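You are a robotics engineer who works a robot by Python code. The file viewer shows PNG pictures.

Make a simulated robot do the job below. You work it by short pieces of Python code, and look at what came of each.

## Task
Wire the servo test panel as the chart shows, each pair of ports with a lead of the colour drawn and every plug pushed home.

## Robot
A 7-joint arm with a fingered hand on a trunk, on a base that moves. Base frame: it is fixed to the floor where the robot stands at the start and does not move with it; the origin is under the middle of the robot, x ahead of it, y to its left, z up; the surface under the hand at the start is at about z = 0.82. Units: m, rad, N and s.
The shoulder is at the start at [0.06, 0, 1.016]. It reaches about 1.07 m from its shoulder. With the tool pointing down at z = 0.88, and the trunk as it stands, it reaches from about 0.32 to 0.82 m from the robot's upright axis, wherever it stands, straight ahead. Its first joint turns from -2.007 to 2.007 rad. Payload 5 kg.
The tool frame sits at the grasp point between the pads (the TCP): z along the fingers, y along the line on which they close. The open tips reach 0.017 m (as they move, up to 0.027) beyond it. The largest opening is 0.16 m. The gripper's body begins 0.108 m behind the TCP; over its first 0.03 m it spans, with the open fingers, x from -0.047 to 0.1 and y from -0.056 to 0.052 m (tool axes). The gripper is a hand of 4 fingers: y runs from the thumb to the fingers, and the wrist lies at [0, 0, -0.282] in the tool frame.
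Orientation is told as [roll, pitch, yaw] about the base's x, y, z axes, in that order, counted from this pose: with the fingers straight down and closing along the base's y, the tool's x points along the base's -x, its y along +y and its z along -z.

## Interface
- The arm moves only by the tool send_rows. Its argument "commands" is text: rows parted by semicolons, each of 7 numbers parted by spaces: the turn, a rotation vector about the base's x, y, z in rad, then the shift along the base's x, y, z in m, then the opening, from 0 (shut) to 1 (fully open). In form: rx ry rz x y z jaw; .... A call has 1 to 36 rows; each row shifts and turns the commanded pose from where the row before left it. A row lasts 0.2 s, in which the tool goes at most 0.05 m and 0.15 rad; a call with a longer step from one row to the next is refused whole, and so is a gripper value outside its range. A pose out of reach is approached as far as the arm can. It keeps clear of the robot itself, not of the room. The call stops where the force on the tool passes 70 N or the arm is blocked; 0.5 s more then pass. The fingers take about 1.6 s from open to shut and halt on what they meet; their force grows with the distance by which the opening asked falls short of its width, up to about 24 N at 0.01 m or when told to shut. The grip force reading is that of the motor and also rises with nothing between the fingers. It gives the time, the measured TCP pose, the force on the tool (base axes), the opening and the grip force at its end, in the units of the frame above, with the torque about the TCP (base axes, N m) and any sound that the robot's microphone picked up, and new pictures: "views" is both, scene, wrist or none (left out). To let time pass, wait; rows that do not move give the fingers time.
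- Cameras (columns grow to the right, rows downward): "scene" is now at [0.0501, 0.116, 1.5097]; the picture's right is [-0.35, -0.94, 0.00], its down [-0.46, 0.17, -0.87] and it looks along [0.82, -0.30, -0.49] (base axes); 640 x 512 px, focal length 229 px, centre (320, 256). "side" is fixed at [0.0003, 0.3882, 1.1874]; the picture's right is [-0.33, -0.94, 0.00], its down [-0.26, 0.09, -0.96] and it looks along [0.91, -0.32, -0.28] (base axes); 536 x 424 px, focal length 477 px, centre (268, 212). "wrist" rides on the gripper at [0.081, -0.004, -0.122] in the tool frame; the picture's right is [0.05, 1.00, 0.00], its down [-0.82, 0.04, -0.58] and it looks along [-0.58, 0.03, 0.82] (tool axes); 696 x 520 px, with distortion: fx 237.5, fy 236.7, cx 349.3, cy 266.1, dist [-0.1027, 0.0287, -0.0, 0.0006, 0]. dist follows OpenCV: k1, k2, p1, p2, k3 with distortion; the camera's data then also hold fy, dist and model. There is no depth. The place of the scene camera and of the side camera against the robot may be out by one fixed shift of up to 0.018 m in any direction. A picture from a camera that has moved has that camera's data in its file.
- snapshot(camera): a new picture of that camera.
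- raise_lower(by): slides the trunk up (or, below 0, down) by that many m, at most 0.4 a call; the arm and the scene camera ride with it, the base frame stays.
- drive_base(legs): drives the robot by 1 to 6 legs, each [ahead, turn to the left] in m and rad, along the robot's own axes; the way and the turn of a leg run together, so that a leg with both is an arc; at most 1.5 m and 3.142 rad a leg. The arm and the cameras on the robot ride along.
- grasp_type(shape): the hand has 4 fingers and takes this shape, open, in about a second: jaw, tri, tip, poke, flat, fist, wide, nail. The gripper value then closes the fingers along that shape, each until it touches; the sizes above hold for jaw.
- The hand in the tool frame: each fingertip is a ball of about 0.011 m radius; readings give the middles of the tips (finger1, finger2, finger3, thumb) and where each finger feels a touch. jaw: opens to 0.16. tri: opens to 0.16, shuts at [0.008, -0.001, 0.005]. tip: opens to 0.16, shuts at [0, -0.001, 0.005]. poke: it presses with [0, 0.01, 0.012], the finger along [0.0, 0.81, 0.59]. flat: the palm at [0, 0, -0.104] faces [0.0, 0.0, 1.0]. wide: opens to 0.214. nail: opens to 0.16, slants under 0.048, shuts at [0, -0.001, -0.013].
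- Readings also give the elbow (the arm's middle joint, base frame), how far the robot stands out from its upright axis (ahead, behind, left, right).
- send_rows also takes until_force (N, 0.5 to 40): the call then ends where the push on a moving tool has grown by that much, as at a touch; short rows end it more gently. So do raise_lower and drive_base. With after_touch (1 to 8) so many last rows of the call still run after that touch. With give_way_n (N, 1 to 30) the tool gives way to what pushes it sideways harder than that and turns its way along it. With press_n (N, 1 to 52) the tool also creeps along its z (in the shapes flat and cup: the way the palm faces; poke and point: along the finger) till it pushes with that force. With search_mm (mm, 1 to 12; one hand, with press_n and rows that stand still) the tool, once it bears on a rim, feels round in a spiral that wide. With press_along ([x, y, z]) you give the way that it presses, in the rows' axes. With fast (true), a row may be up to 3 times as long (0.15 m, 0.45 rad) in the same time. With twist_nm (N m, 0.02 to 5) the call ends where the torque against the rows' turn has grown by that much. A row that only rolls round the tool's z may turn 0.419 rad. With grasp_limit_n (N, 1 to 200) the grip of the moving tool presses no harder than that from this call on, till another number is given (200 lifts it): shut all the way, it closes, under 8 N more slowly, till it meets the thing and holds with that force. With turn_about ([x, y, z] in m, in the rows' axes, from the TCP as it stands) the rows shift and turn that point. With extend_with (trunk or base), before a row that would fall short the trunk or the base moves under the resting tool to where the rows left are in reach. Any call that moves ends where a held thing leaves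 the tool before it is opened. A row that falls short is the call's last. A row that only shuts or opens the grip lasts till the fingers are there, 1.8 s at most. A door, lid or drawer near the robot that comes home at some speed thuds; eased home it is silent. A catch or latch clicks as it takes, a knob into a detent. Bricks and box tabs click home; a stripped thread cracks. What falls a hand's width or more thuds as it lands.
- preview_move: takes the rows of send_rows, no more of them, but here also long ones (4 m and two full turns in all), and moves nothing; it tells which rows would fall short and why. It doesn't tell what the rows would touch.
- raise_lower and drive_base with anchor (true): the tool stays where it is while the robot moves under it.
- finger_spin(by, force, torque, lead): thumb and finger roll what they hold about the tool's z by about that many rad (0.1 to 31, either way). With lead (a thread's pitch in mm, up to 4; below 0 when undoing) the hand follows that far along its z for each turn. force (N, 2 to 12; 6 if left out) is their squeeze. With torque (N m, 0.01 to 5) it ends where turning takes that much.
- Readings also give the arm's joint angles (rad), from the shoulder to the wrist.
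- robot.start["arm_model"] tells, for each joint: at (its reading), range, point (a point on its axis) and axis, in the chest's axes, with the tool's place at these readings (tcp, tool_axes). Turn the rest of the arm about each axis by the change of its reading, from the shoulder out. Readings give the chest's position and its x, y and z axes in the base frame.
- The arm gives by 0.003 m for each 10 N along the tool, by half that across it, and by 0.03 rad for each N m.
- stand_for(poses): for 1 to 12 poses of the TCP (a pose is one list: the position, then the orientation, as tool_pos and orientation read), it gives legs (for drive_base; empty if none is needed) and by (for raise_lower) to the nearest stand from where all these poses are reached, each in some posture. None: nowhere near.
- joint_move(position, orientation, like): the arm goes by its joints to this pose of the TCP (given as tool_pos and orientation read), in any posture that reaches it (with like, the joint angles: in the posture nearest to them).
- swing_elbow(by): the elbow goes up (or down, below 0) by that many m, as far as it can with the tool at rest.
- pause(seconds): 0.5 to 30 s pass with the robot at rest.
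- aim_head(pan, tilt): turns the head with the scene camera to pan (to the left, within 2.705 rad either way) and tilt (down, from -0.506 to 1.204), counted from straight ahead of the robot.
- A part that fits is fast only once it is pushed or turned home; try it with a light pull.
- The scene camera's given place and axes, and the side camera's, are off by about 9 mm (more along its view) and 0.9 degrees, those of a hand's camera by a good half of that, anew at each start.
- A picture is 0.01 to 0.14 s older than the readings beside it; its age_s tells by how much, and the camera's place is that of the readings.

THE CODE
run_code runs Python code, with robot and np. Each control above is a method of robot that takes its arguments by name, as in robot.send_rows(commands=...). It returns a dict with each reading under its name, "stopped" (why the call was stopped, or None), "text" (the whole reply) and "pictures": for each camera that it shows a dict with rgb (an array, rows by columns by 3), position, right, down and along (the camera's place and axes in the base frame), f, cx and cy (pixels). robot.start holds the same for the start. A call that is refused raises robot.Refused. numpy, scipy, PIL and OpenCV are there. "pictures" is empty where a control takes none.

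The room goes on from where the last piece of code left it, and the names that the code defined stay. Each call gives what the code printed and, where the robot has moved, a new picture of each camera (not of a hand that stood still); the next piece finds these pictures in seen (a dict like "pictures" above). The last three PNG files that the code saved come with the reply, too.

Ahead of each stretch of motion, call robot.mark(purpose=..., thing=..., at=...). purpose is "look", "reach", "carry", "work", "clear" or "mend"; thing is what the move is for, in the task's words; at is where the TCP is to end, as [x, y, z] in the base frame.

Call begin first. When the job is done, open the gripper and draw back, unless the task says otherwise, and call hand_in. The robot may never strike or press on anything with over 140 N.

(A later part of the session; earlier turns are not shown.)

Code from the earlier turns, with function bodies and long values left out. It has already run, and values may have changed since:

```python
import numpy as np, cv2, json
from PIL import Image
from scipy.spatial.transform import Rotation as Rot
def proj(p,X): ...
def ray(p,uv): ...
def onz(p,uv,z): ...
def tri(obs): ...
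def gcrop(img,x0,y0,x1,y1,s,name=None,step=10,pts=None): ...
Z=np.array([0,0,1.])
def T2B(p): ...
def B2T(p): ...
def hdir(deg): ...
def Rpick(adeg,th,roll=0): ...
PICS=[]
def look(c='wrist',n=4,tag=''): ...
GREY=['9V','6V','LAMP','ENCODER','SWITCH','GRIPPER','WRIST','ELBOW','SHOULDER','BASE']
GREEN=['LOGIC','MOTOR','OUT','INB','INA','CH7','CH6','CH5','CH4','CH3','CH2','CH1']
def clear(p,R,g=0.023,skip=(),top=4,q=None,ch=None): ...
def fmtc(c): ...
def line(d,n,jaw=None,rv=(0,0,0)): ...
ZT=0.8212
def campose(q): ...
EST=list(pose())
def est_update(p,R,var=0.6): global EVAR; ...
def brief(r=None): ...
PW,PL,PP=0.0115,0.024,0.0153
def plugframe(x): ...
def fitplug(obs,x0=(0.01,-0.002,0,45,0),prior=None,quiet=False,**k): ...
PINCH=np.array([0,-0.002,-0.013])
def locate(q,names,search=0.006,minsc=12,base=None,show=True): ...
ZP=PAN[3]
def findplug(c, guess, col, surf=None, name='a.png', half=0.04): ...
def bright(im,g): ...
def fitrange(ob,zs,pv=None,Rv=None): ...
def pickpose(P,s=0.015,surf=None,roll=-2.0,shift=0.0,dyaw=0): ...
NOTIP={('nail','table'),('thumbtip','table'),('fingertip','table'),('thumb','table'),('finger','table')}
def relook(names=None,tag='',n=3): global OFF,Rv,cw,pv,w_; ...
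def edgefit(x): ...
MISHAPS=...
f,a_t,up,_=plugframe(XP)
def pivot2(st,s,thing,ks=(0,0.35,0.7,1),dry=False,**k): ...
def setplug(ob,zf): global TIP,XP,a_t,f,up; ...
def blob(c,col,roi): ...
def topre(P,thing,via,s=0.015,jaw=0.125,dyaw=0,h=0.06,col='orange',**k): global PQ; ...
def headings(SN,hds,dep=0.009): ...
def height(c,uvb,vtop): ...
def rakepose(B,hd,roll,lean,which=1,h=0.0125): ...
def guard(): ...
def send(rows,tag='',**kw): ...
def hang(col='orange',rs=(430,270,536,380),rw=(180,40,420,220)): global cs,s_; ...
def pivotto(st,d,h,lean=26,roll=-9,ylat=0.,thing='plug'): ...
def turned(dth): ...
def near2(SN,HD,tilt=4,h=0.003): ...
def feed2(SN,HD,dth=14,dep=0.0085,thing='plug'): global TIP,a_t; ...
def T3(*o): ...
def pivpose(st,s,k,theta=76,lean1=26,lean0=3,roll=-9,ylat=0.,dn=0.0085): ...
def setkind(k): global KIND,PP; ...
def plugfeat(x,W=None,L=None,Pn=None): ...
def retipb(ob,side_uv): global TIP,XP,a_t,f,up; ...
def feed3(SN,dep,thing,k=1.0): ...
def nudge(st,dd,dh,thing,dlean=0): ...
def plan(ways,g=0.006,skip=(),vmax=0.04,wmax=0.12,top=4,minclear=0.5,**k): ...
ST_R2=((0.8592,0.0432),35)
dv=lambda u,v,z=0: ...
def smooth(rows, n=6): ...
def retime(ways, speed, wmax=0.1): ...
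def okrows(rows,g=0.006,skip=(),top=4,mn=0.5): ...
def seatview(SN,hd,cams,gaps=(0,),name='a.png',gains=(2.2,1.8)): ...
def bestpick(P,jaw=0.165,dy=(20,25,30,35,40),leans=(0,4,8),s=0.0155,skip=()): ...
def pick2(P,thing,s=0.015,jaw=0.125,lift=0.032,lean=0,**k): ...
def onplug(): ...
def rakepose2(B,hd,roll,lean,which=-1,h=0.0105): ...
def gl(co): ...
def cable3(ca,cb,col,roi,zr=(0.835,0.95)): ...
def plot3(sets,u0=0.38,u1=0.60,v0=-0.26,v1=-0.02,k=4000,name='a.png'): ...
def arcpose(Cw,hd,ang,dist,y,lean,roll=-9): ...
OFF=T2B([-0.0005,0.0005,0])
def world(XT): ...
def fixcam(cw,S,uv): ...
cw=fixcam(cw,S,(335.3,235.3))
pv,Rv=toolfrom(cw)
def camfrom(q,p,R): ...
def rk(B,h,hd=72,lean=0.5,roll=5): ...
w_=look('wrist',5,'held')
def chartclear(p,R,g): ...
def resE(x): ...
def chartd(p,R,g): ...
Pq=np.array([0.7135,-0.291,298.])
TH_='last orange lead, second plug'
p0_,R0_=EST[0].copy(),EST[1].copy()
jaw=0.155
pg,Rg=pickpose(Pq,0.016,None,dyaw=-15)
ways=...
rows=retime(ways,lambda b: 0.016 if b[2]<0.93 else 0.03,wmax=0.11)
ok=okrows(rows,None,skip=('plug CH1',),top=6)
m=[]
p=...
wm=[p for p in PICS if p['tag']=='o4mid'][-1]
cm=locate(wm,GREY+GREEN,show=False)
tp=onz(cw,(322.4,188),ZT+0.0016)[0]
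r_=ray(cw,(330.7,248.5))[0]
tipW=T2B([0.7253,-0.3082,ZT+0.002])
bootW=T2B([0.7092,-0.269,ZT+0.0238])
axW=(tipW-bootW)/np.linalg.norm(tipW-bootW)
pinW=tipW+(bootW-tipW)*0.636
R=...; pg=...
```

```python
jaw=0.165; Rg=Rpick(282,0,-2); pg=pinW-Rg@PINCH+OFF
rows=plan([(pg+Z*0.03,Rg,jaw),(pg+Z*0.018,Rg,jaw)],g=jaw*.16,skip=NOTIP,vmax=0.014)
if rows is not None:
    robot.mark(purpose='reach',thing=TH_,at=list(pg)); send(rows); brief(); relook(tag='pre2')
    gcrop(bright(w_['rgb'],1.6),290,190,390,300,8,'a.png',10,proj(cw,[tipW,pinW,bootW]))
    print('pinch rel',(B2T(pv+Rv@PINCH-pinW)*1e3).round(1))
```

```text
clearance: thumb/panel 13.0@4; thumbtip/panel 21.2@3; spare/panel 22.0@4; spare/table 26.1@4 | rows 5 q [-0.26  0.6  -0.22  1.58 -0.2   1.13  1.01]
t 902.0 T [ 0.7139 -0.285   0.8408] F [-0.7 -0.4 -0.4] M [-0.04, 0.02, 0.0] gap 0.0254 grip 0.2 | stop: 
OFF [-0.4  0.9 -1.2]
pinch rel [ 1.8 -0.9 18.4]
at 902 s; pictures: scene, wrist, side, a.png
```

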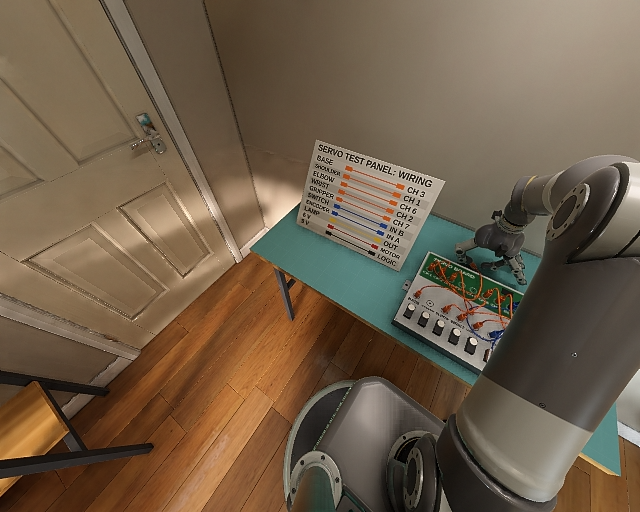

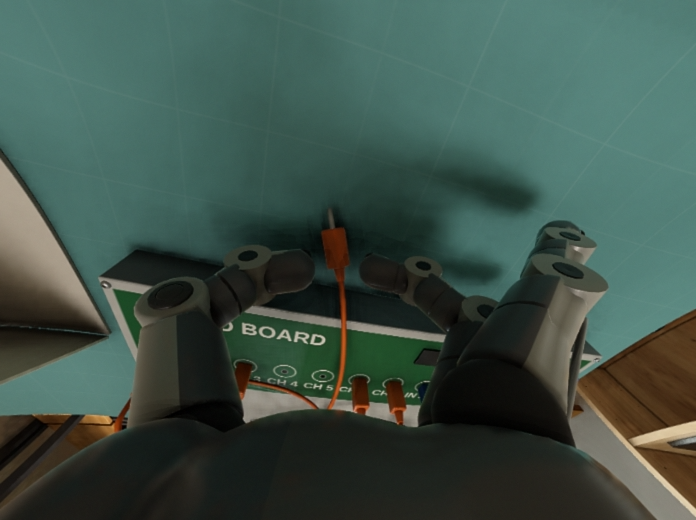

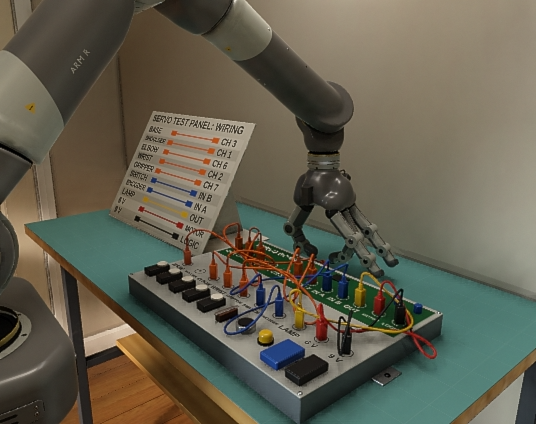

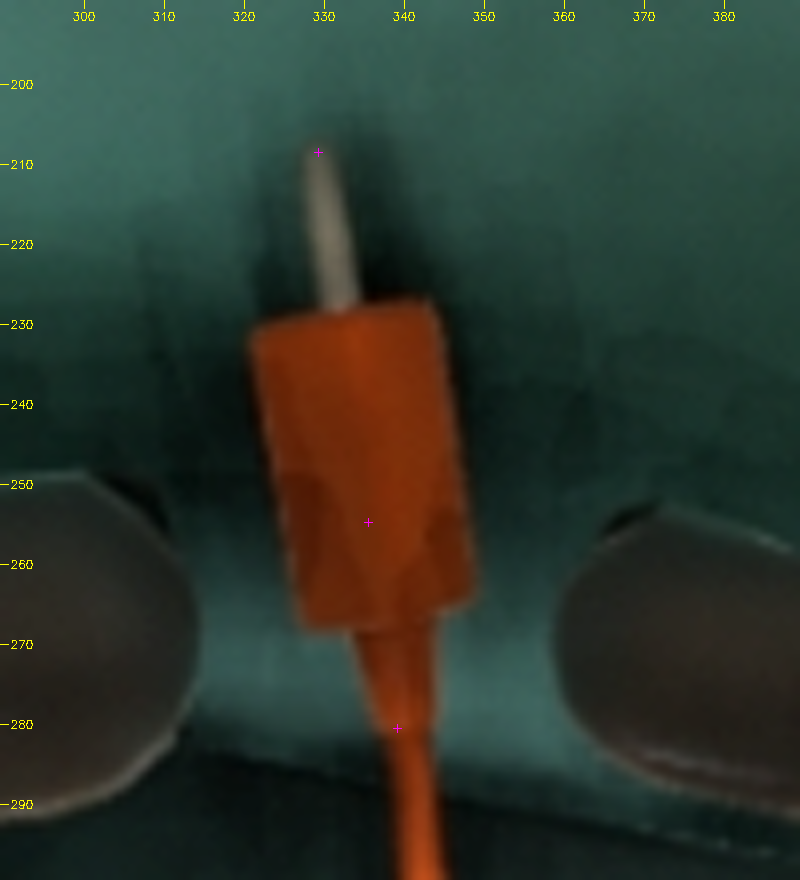

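```python
d=pinW-(pv+Rv@PINCH); d[:2]*=0.8
r=send(line(d*[1,1,0.45],3,jaw)+line(d*[0,0,0.55],4,jaw),until_force=2.5); brief(); relook(tag='pre3'); print('pinch rel',(B2T(pv+Rv@PINCH-pinW)*1e3).round(1))
a=gcrop(bright(w_['rgb'],1.6),295,200,380,305,7,None,10,proj(cw,[tipW,pinW,bootW]))
Image.fromarray(a).save('a.png')
```

```text
t 903.7 T [ 0.7106 -0.2833  0.8215] F [ 0.5 -0.7 -0.4] M [-0.02, -0.04, 0.03] gap 0.0255 grip 0.1 | stop: 
OFF [ 0.3  0.2 -0.4]
pinch rel [-1.   0.5 -0.9]
at 904 s; pictures: scene, wrist, side, a.png
```

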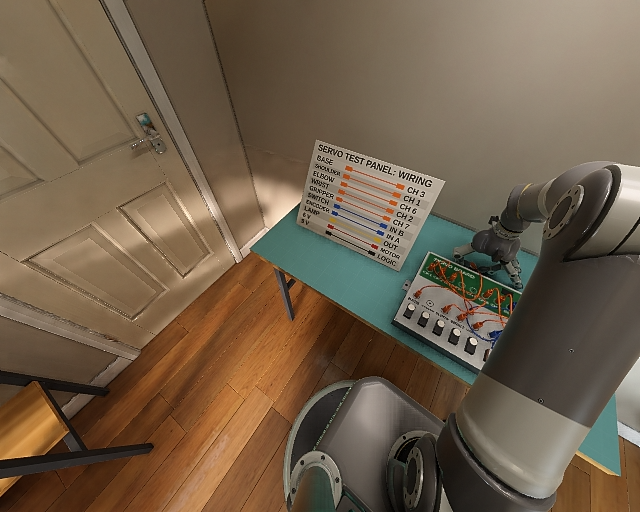

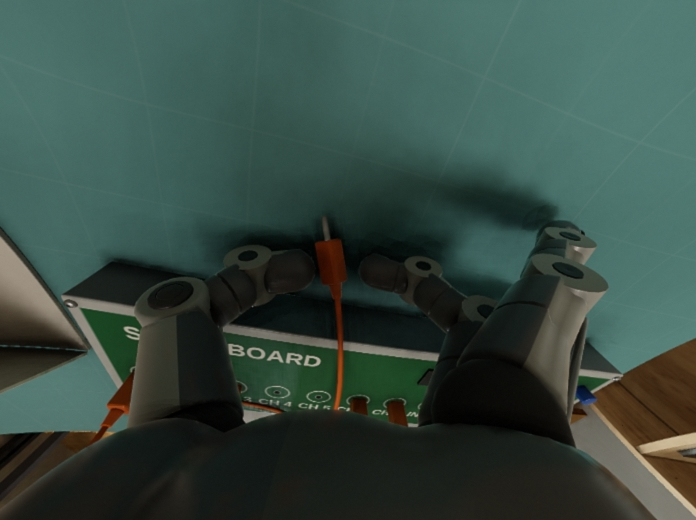

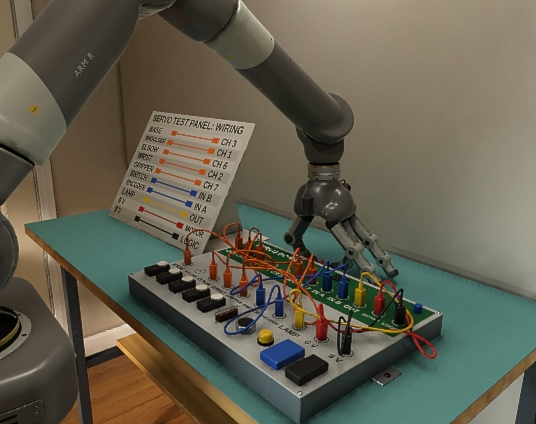

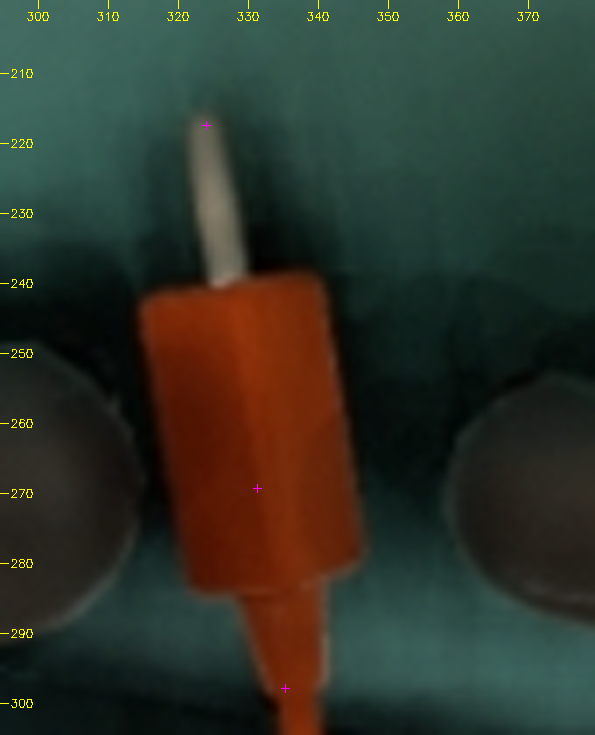

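```python
r=send([[0,0,0,0,0,0,0.]]*2,grasp_limit_n=5); brief()
robot.mark(purpose='carry',thing=TH_,at=list(EST[0]+Z*0.03))
r=send(line(Z*0.028,4,0.0)); brief()
w_=look('wrist',5,'held'); est_update(*campose(w_)); gcrop(bright(w_['rgb'],1.8),305,210,365,300,9,'a.png',10)
```

```text
t 905.0 T [ 0.7107 -0.2834  0.8214] F [-0.5  0.4  1.2] M [-0.01, 0.0, 0.02] gap 0.0113 grip 4.9 | stop: 
   mean force [0.05, 0.02, -0.19]
   touch [None, [-0.0007, 0.0046, -0.0135], None, [0.0026, -0.0083, -0.0168]]
t 906.3 T [ 0.7122 -0.2806  0.8499] F [0.  0.3 0.2] M [0.04, 0.01, -0.04] gap 0.0084 grip 5.3 | stop: 
   touch [None, [-0.0015, 0.0049, -0.0106], None, [0.0021, -0.0083, -0.0149]]
at 906 s; pictures: scene, wrist, side, a.png
```

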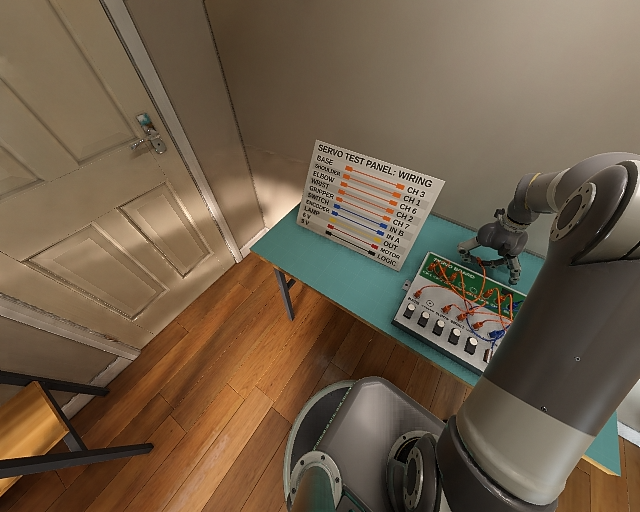

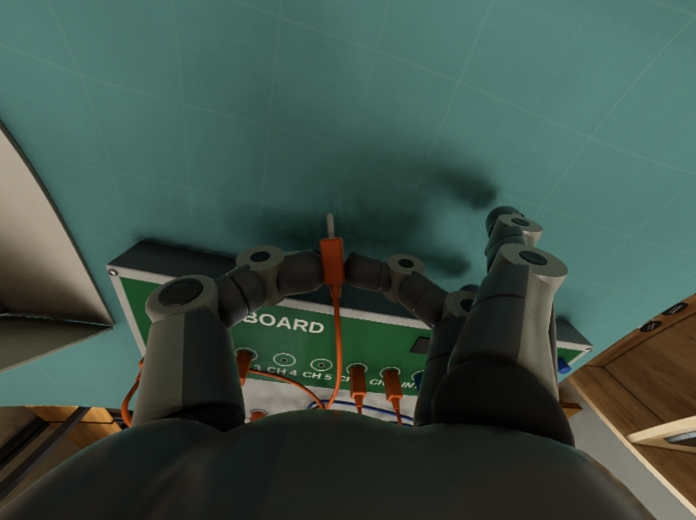

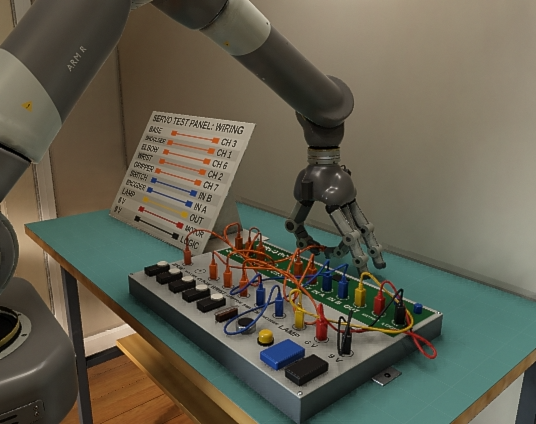

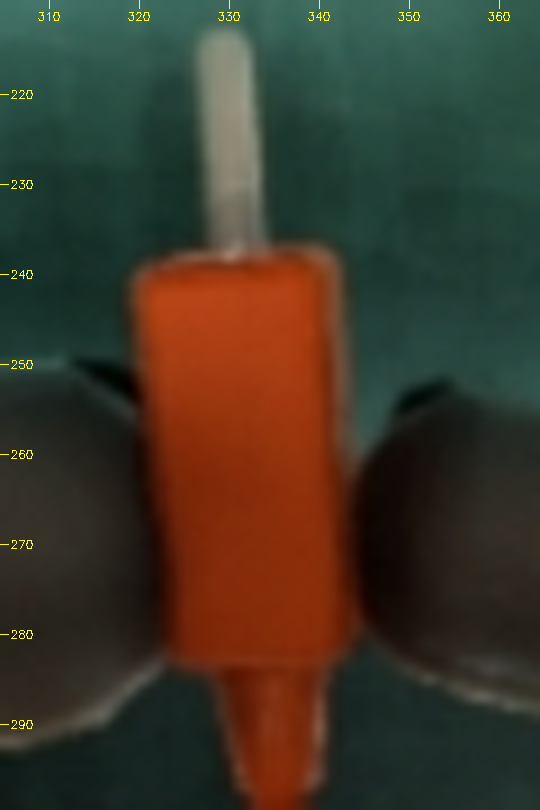

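```python
ob={'tip':(329.3,212.6),'ft':(330.3,239.5),'rt':(333.2,283.2)}
fitrange(ob,[-0.008,-0.006,-0.004,-0.002])
s_=look('side',6,'o4b'); sc=look('scene',6,'o4b')
a=gcrop(bright(s_['rgb'],1.3),175,210,345,310,7,None,20)
b=gcrop(bright(sc['rgb'],1.3),405,235,505,335,7,None,20)
Image.fromarray(np.hstack([a,b])).save('a.png')
```

```text
zf -8 theta 29.2 yaw -5.9 s 17.4 up -3.9 res 0.13
zf -6 theta 27.9 yaw -5.9 s 17.5 up -1.3 res 0.60
zf -4 theta 27.2 yaw -5.9 s 17.4 up 1.2 res 1.06
zf -2 theta 26.7 yaw -5.9 s 17.4 up 3.6 res 1.51
at 906 s; pictures: a.png
```

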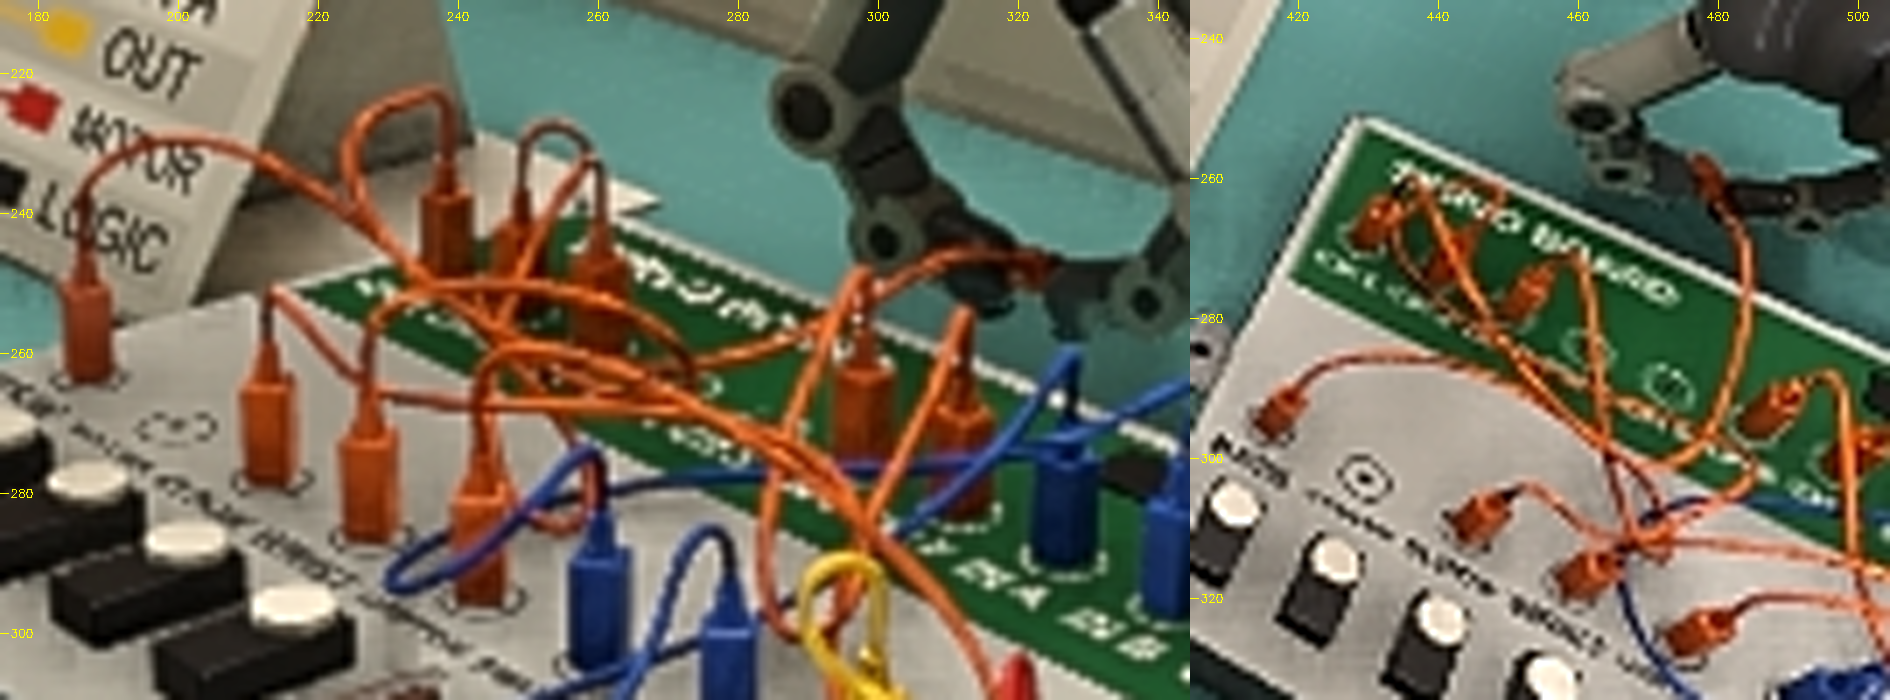

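```python
p0,R0_=pivpose(ST_R2,0.0175,0,ylat=0.,roll=-9,lean0=3); p0=p0+Z*0.008
ways=[(EST[0]+Z*0.07+dv(0.002,-0.002,0),Rpick(-74,0,-2),0.),(T2B([0.726,-0.205,1.005]),Rpick(-50,0,-2),0.),(T2B([0.75,-0.115,1.015]),Rpick(-15,1,-2),0.),(T2B([0.805,-0.025,0.995]),Rpick(16,2,-3),0.),(T2B([0.864,0.043,0.925]),Rpick(33,3,-3.5),0.),(p0+Z*0.012,R0_,0.),(p0,R0_,0.)]
rows=retime(ways,lambda b: 0.012 if b[2]<0.90 else 0.028,wmax=0.1)
ok=okrows(rows,0.007,top=6); print(ok,B2T(p0))
if ok:
    robot.mark(purpose='carry',thing=TH_,at=list(p0)); send(rows); brief(); relook(tag='corner')
    Cw=T2B([0.8592,0.0432,ZP])
    gcrop(bright(w_['rgb'],1.5),285,205,385,325,8,'a.png',10,proj(cw,[Cw,Cw+dv(-0.03,0,0),Cw+dv(0,-0.03,0)]))
```

```text
clearance: nail/panel 8.8@31; thumbtip/panel 13.7@31; fingertip/panel 14.9@31; thumb/panel 17.8@31; spare/panel 17.9@0; finger/panel 18.7@31 | rows 32 q [-0.5  -0.09  0.08  2.48 -0.11  0.8  -0.36]
True [0.8725 0.0486 0.8603]
t 913.2 T [0.8735 0.0472 0.8589] F [-0.   0.8 -0.8] M [-0.04, -0.05, 0.0] gap 0.0082 grip 4.4 | stop: 
   touch [None, [-0.0009, 0.0051, -0.0111], None, [0.0013, -0.0082, -0.0152]]
OFF [ 0.6  0.2 -0.9]
at 913 s; pictures: scene, wrist, side, a.png
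```

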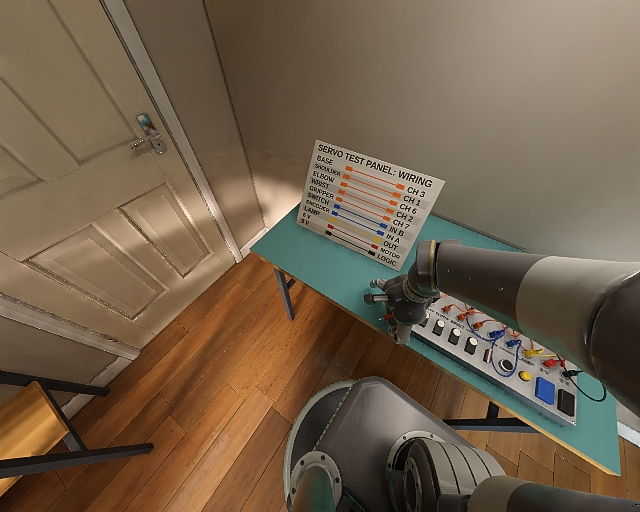

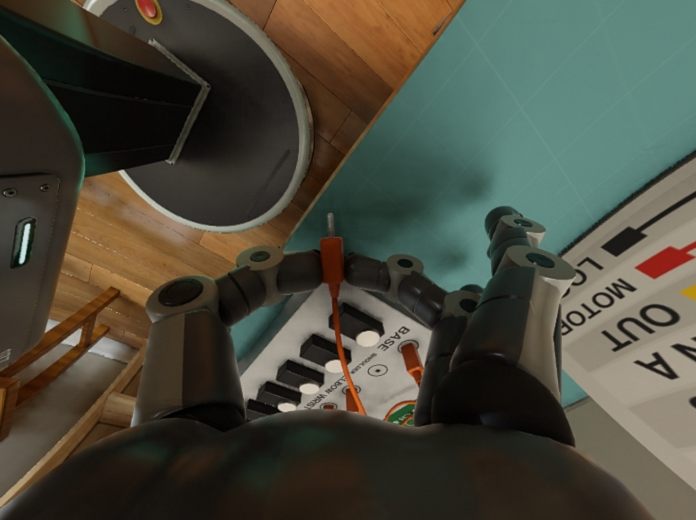

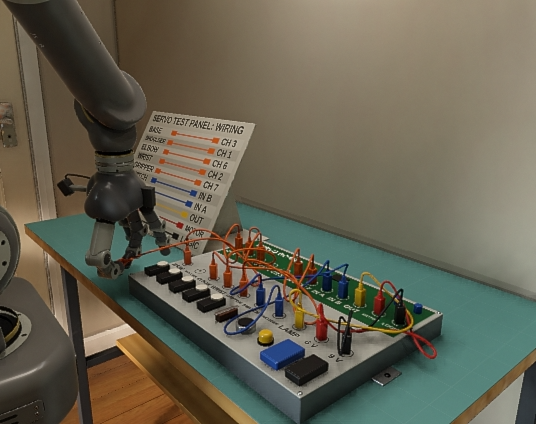

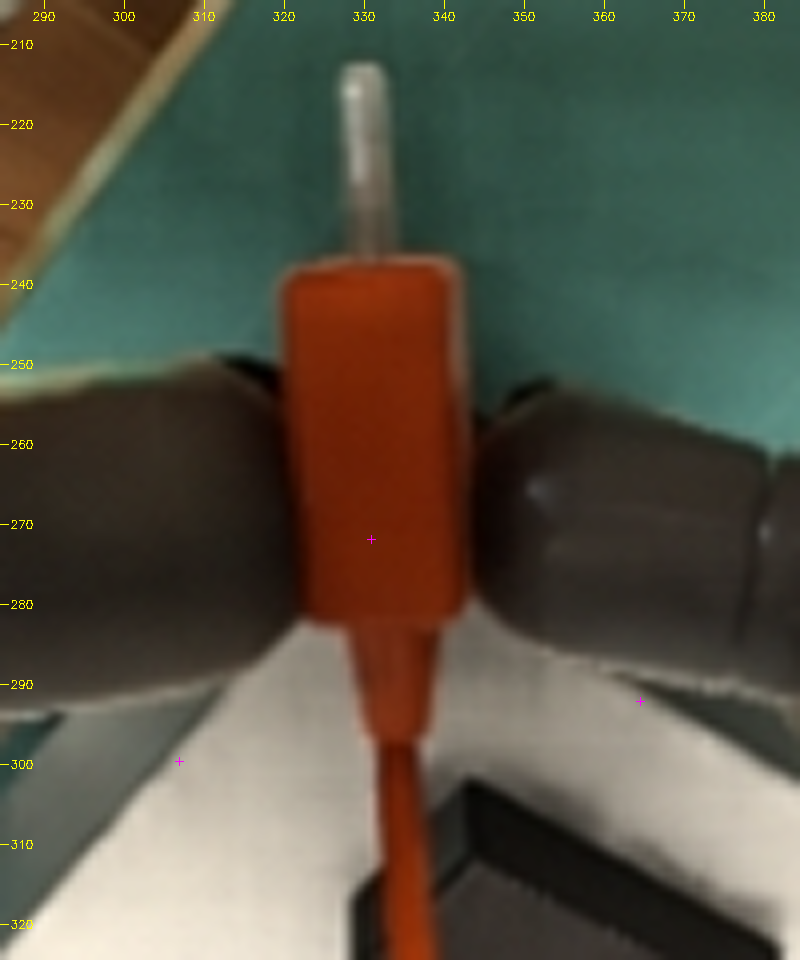

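```python
s_=look('side',8,'corner'); cs=locate(s_,GREY+GREEN,minsc=9,show=False)
ob={'tip':(329.9,212.3),'ft':(330.6,238.5),'rt':(332.8,282.7)}
pts=[]
for zf in (-0.009,-0.006,-0.003):
    x=fitplug(ob,prior=lambda x:[(x[2]-zf)/1e-5],quiet=True); f_,a_,u_,_=plugframe(x)
    pts+= [pv+Rv@(f_+a_*PP),pv+Rv@(f_-a_*(PL+0.0105))]
gcrop(bright(s_['rgb'],1.6),95,245,145,285,18,'a.png',5,proj(cs,pts)); print(proj(cs,pts).round(1))
```

```text
[[103.7 268.2]
 [126.  256.2]
 [104.3 269.5]
 [127.4 259. ]
 [105.1 271.1]
 [128.6 261.3]]
at 913 s; pictures: a.png
```

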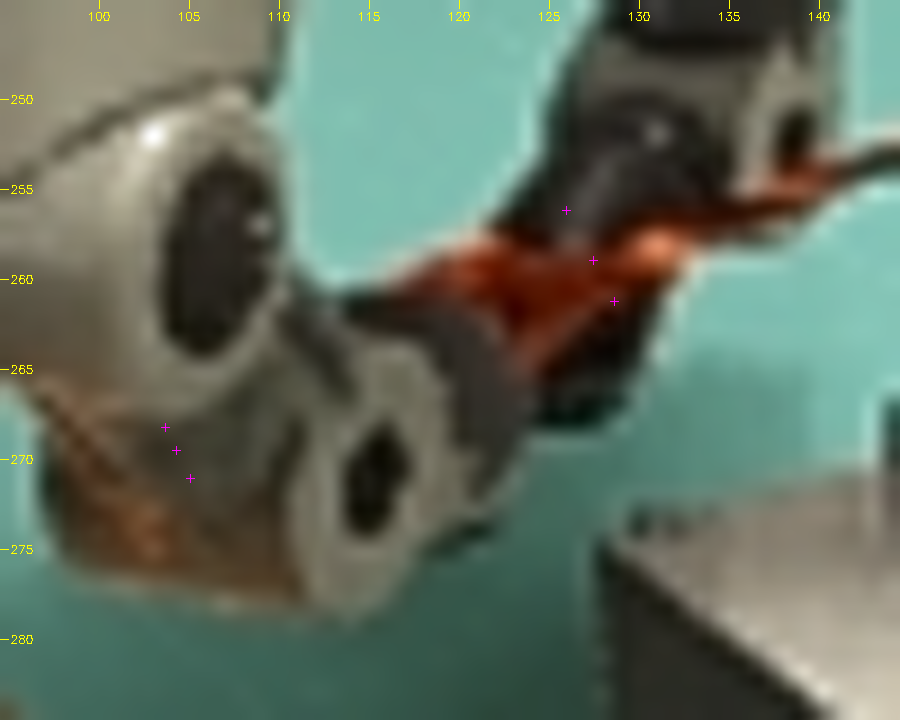

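```python
setplug(ob,-0.0054); pin_=PINCH-f; print('s',-pin_@a_t,'up',pin_@up)
bt=pv+Rv@(f-a_t*0.0305); print('boot rel corner: along %.1f lat %.1f h %.1f'%((bt-Cw)@hdir(35)*1e3,(bt-Cw)@hdir(-55)*1e3,(bt-Cw)[2]*1e3),'tool y',(f-a_t*0.0305)[1])
for k in (0.35,0.5,0.7,0.85,1):
    p_,R_=pivpose(ST_R2,0.0175,k,theta=85,dn=0.0052,ylat=0.); pv_=p_-OFF*[1,1,0]
    e=(Cw-pv_)@R_-PINCH; print(k,'corner in tool rel pinch',(e*1e3).round(1),'ang %.1f'%np.degrees(np.arctan2(-e[2],-e[0])),fmtc(clear(pv_,R_,0.007,top=3)))
```

```text
TIP [29.2 -5.   2.1] axis [ 0.87 -0.09  0.49]
s 0.01770282572876608 up -0.0012671710459794584
boot rel corner: along 2.2 lat 1.7 h 24.1 tool y -0.0008709859492669605
0.35 corner in tool rel pinch [-13.4   0.4  -2.8] ang 11.7 fingertip/panel 8.3; thumbtip/panel 8.5; nail/panel 9.6
0.5 corner in tool rel pinch [-12.3   1.   -5.6] ang 24.7 fingertip/panel 7.8; thumbtip/panel 8.5; nail/panel 10.0
0.7 corner in tool rel pinch [-9.9  1.9 -8.9] ang 41.8 fingertip/panel 6.8; spare/table 7.5; thumbtip/panel 8.2
0.85 corner in tool rel pinch [ -7.6   2.5 -10.7] ang 54.7 fingertip/panel 5.6; spare/table 5.6; finger/panel 7.6
1 corner in tool rel pinch [ -4.9   3.2 -11.9] ang 67.7 spare/table 4.1; fingertip/panel 4.3; spare/parts 6.0
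at 913 s; pictures: none, as the robot has not moved
```

```python
ok=pivot2(ST_R2,0.0175,TH_,ks=(0.3,0.55,0.8,1),theta=88,dn=0.0052,ylat=0.0015); print(ok)
gcrop(bright(w_['rgb'],1.8),300,205,370,305,9,'a.png',10)
```

```text
clearance: spare/table 3.6@9; fingertip/panel 5.0@9; thumbtip/panel 5.4@9 | rows 10 q [-0.35  0.07 -0.12  2.51  0.49  0.9  -1.29]
t 915.7 T [0.8735 0.0487 0.8344] F [-0.1 -0.2 -0.9] M [0.01, 0.02, 0.02] gap 0.003 grip 2.8 | stop: 
no rings
OFF [ 0.4 -0.7 -0.9]
visual - wanted [-0.1  1.1  0.6]
True
at 916 s; pictures: scene, wrist, side, a.png
```

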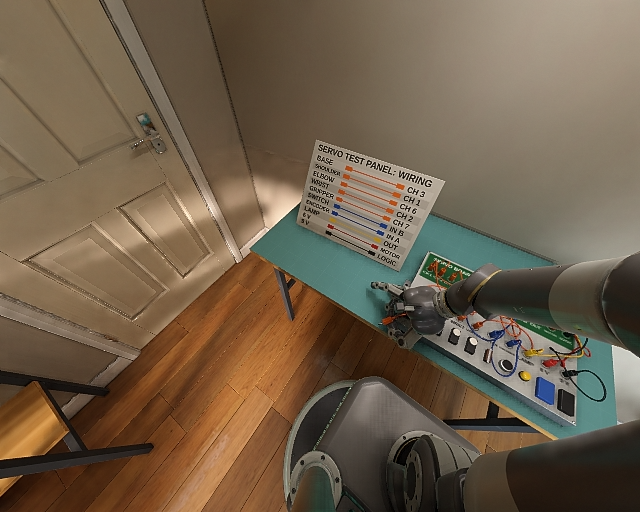

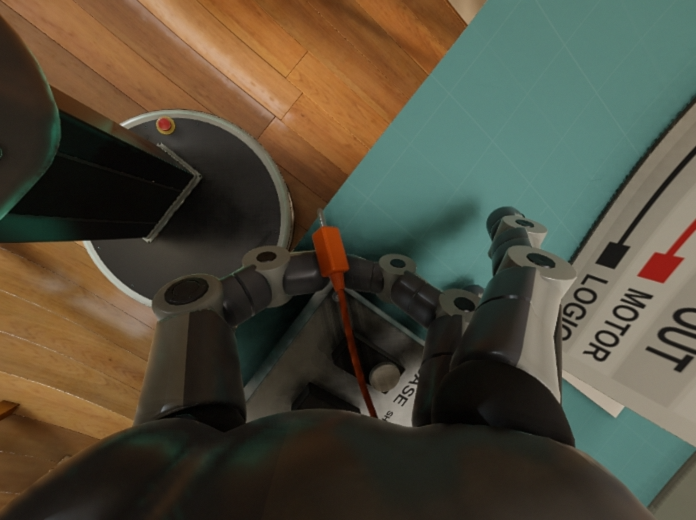

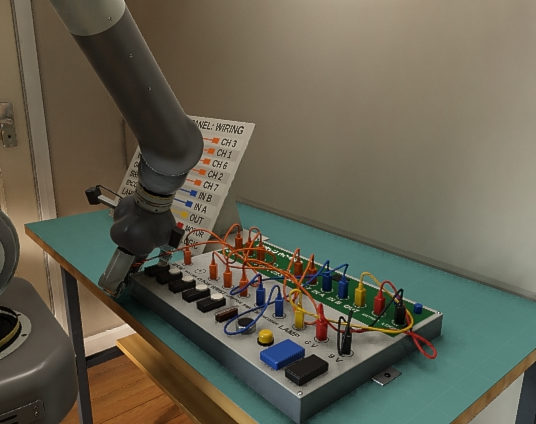

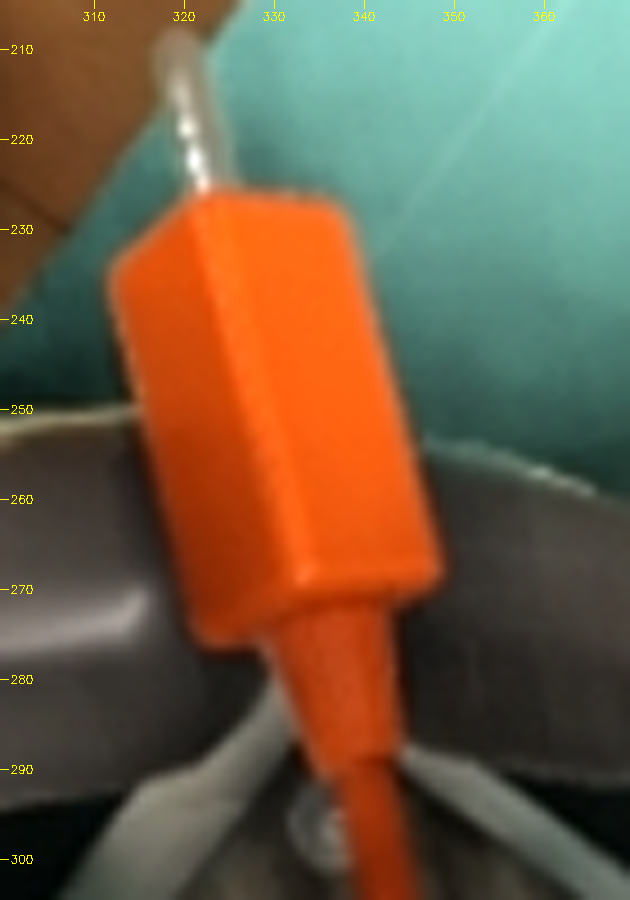

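```python
MISHAPS.append('last orange plug slipped up out of the pinch while being tipped at the far corner (t=915)')
s_=look('side',8,'pop'); sc=look('scene',8,'pop'); cs=locate(s_,GREY+GREEN,minsc=9,show=False)
a=gcrop(bright(s_['rgb'],1.7),95,215,215,305,8,None,10)
b=gcrop(bright(sc['rgb'],1.5),365,290,425,350,12,None,10)
Image.fromarray(np.hstack([a,b])).save('a.png')
for g in (0.006,0.02,0.028,0.034): print(g,fmtc(clear(pv,Rv,g,top=5)))
for uv in ((318.5,208),(339.5,289.5)):
    r_=ray(cw,uv)[0]; print(uv,[ (t,B2T(cw['position']+r_*t).round(4)) for t in (0.115,0.125,0.135)])
```

```text
0.006 spare/table 4.1; fingertip/panel 4.3; finger/panel 6.2; thumbtip/panel 6.3; spare/parts 6.5
0.02 fingertip/panel 8.3; finger/panel 10.1; nail/table 10.3; thumb/table 11.8; thumbtip/panel 11.9
0.028 nail/table 9.7; fingertip/panel 10.6; thumb/table 11.4; thumbtip/table 11.8; finger/panel 12.3
0.034 nail/table 9.2; thumb/table 10.9; thumbtip/table 11.3; fingertip/panel 12.3; spare/plug BASE 13.8
(318.5, 208) [(0.115, array([0.8875, 0.0774, 0.8709])), (0.125, array([0.8885, 0.0775, 0.8609])), (0.135, array([0.8895, 0.0776, 0.851 ]))]
(339.5, 289.5) [(0.115, array([0.8624, 0.0464, 0.875 ])), (0.125, array([0.8612, 0.0438, 0.8654])), (0.135, array([0.86  , 0.0412, 0.8558]))]
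at 916 s; pictures: a.png
```

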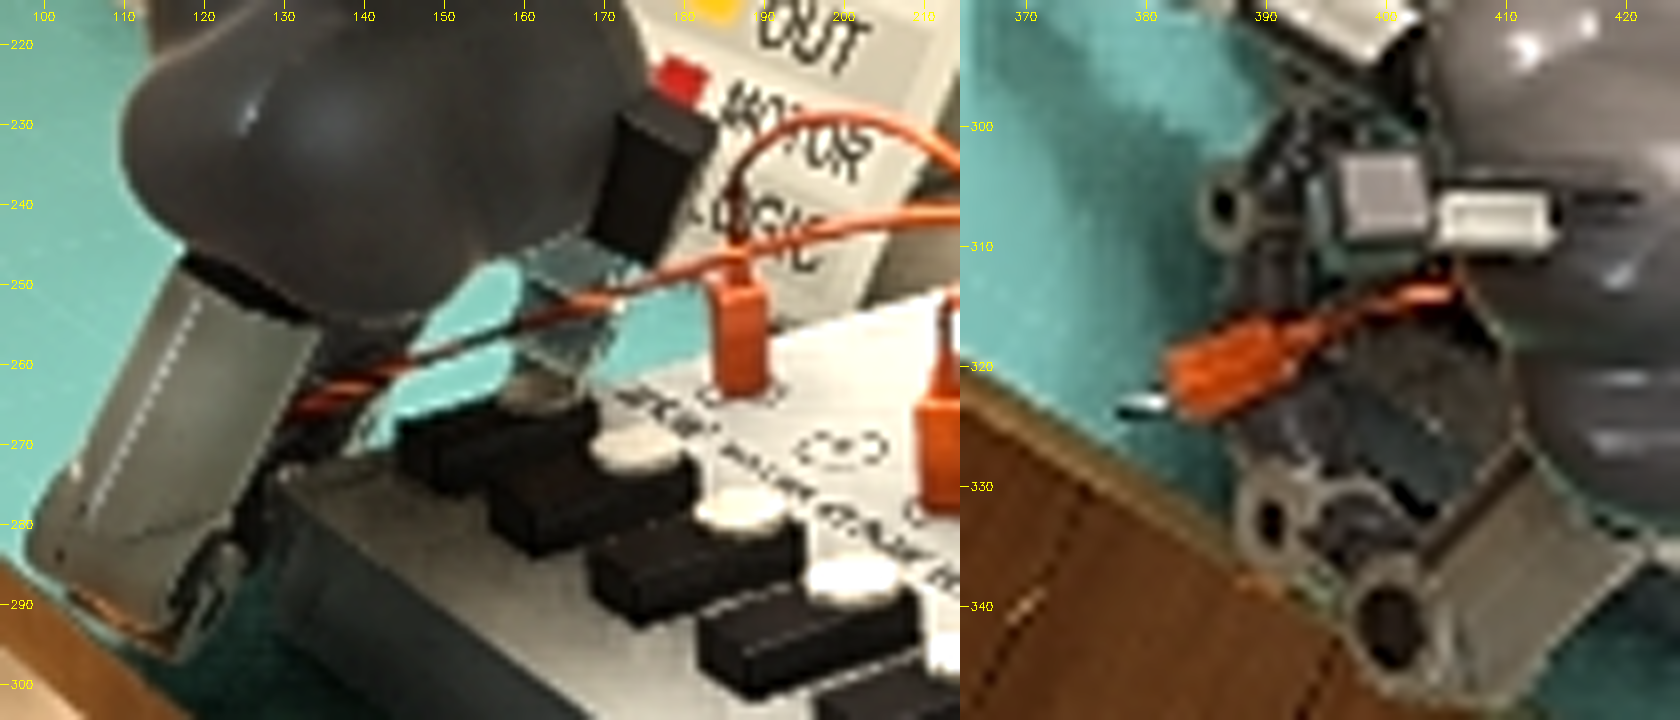

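```python
robot.mark(purpose='mend',thing=TH_,at=list(EST[0]))
r=send([[0,0,0,0,0,0,j] for j in (0.06,0.10,0.14,0.18,0.2,0.2)]); brief()
relook(tag='pop2'); s_=look('side',6,'pop2'); sc=look('scene',6,'pop2')
a=gcrop(bright(w_['rgb'],1.6),290,190,390,320,6,None,10)
b=gcrop(bright(s_['rgb'],1.7),95,225,215,303,10,None,10)
Image.fromarray(np.hstack([a,b])).save('a.png')
```

```text
t 918.2 T [0.8737 0.0487 0.8344] F [-0.2  0.1 -0.1] M [0.01, 0.01, 0.01] gap 0.031 grip 0.1 | stop: 
   mean force [0.04, 0.04, -0.04]
no rings
OFF [ 0.3 -0.7 -0.9]
at 918 s; pictures: scene, wrist, side, a.png
```

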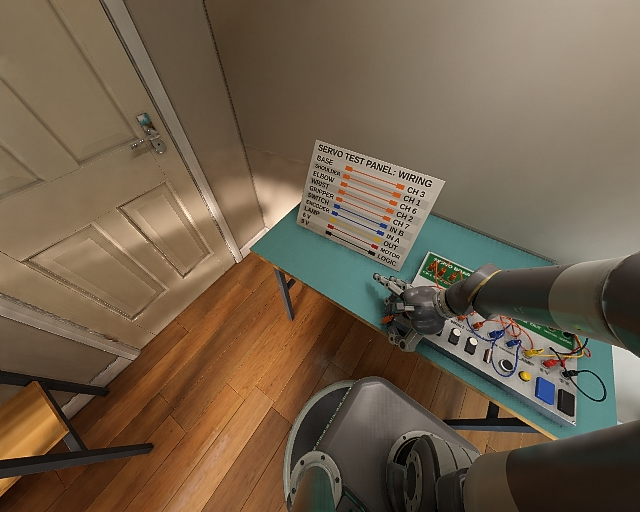

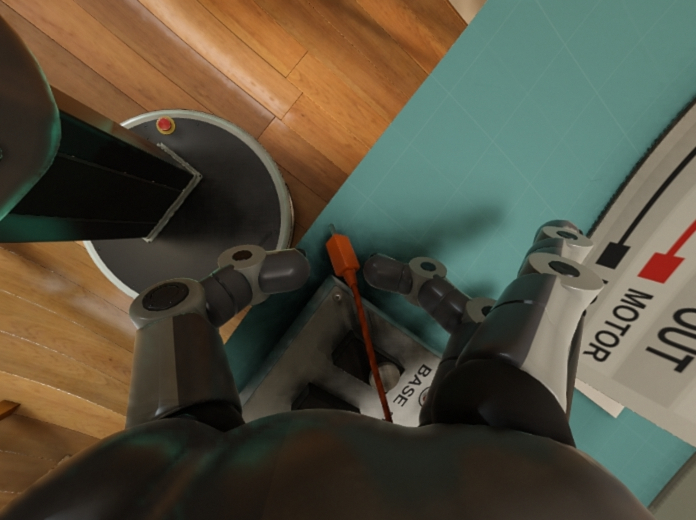

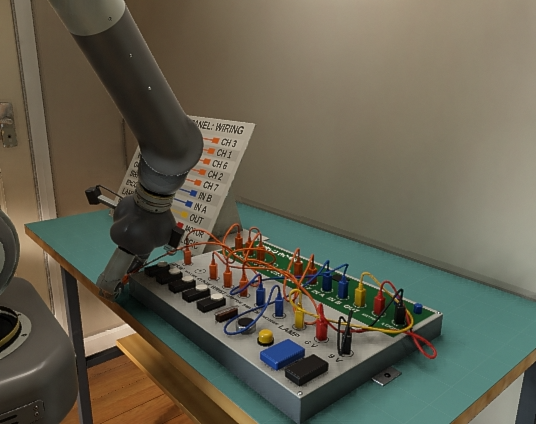

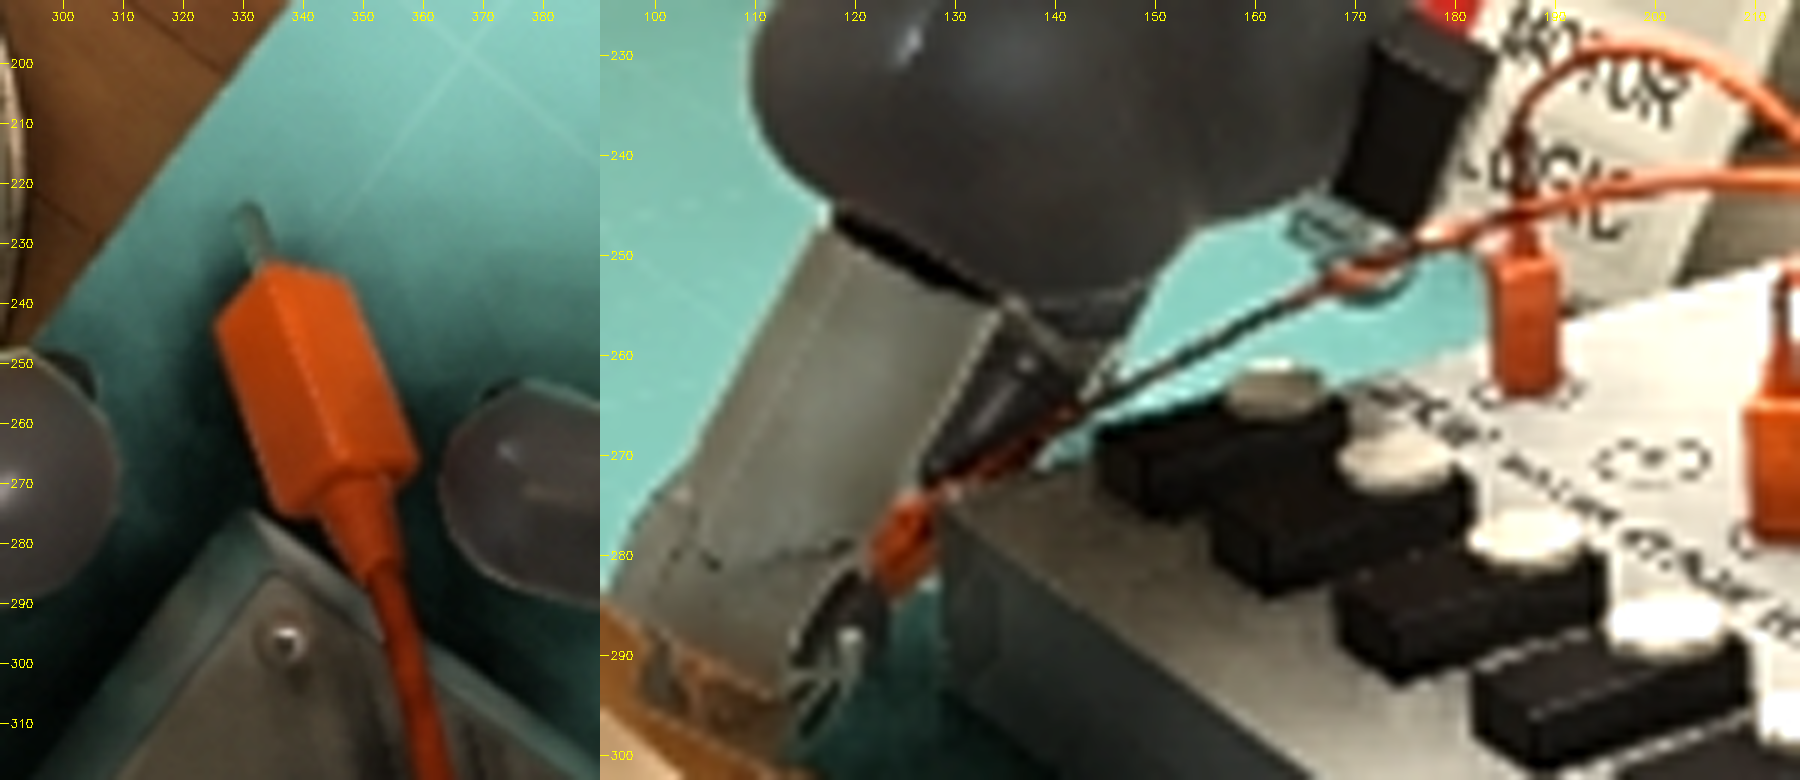

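```python
cs=locate(s_,GREY+GREEN,minsc=9,show=False)
# tie the wrist camera to the panel: corner screw and the corner itself
print('corner px model',proj(cw,[Cw,Cw+dv(-0.03,0,0),Cw+dv(0,-0.03,0)]).round(1))
a=gcrop(bright(w_['rgb'],1.5),315,215,375,305,10,None,5)
b=gcrop(bright(s_['rgb'],1.9),112,260,148,296,25,None,5,proj(cs,[Cw]))
Image.fromarray(np.hstack([a,b])).save('a.png')
gcrop(bright(sc['rgb'],1.5),370,300,415,340,16,'b.png',5)
```

```text
corner px model [[335.9 289.2]
 [304.3 330.9]
 [376.1 317.3]]
at 918 s; pictures: a.png, b.png
```

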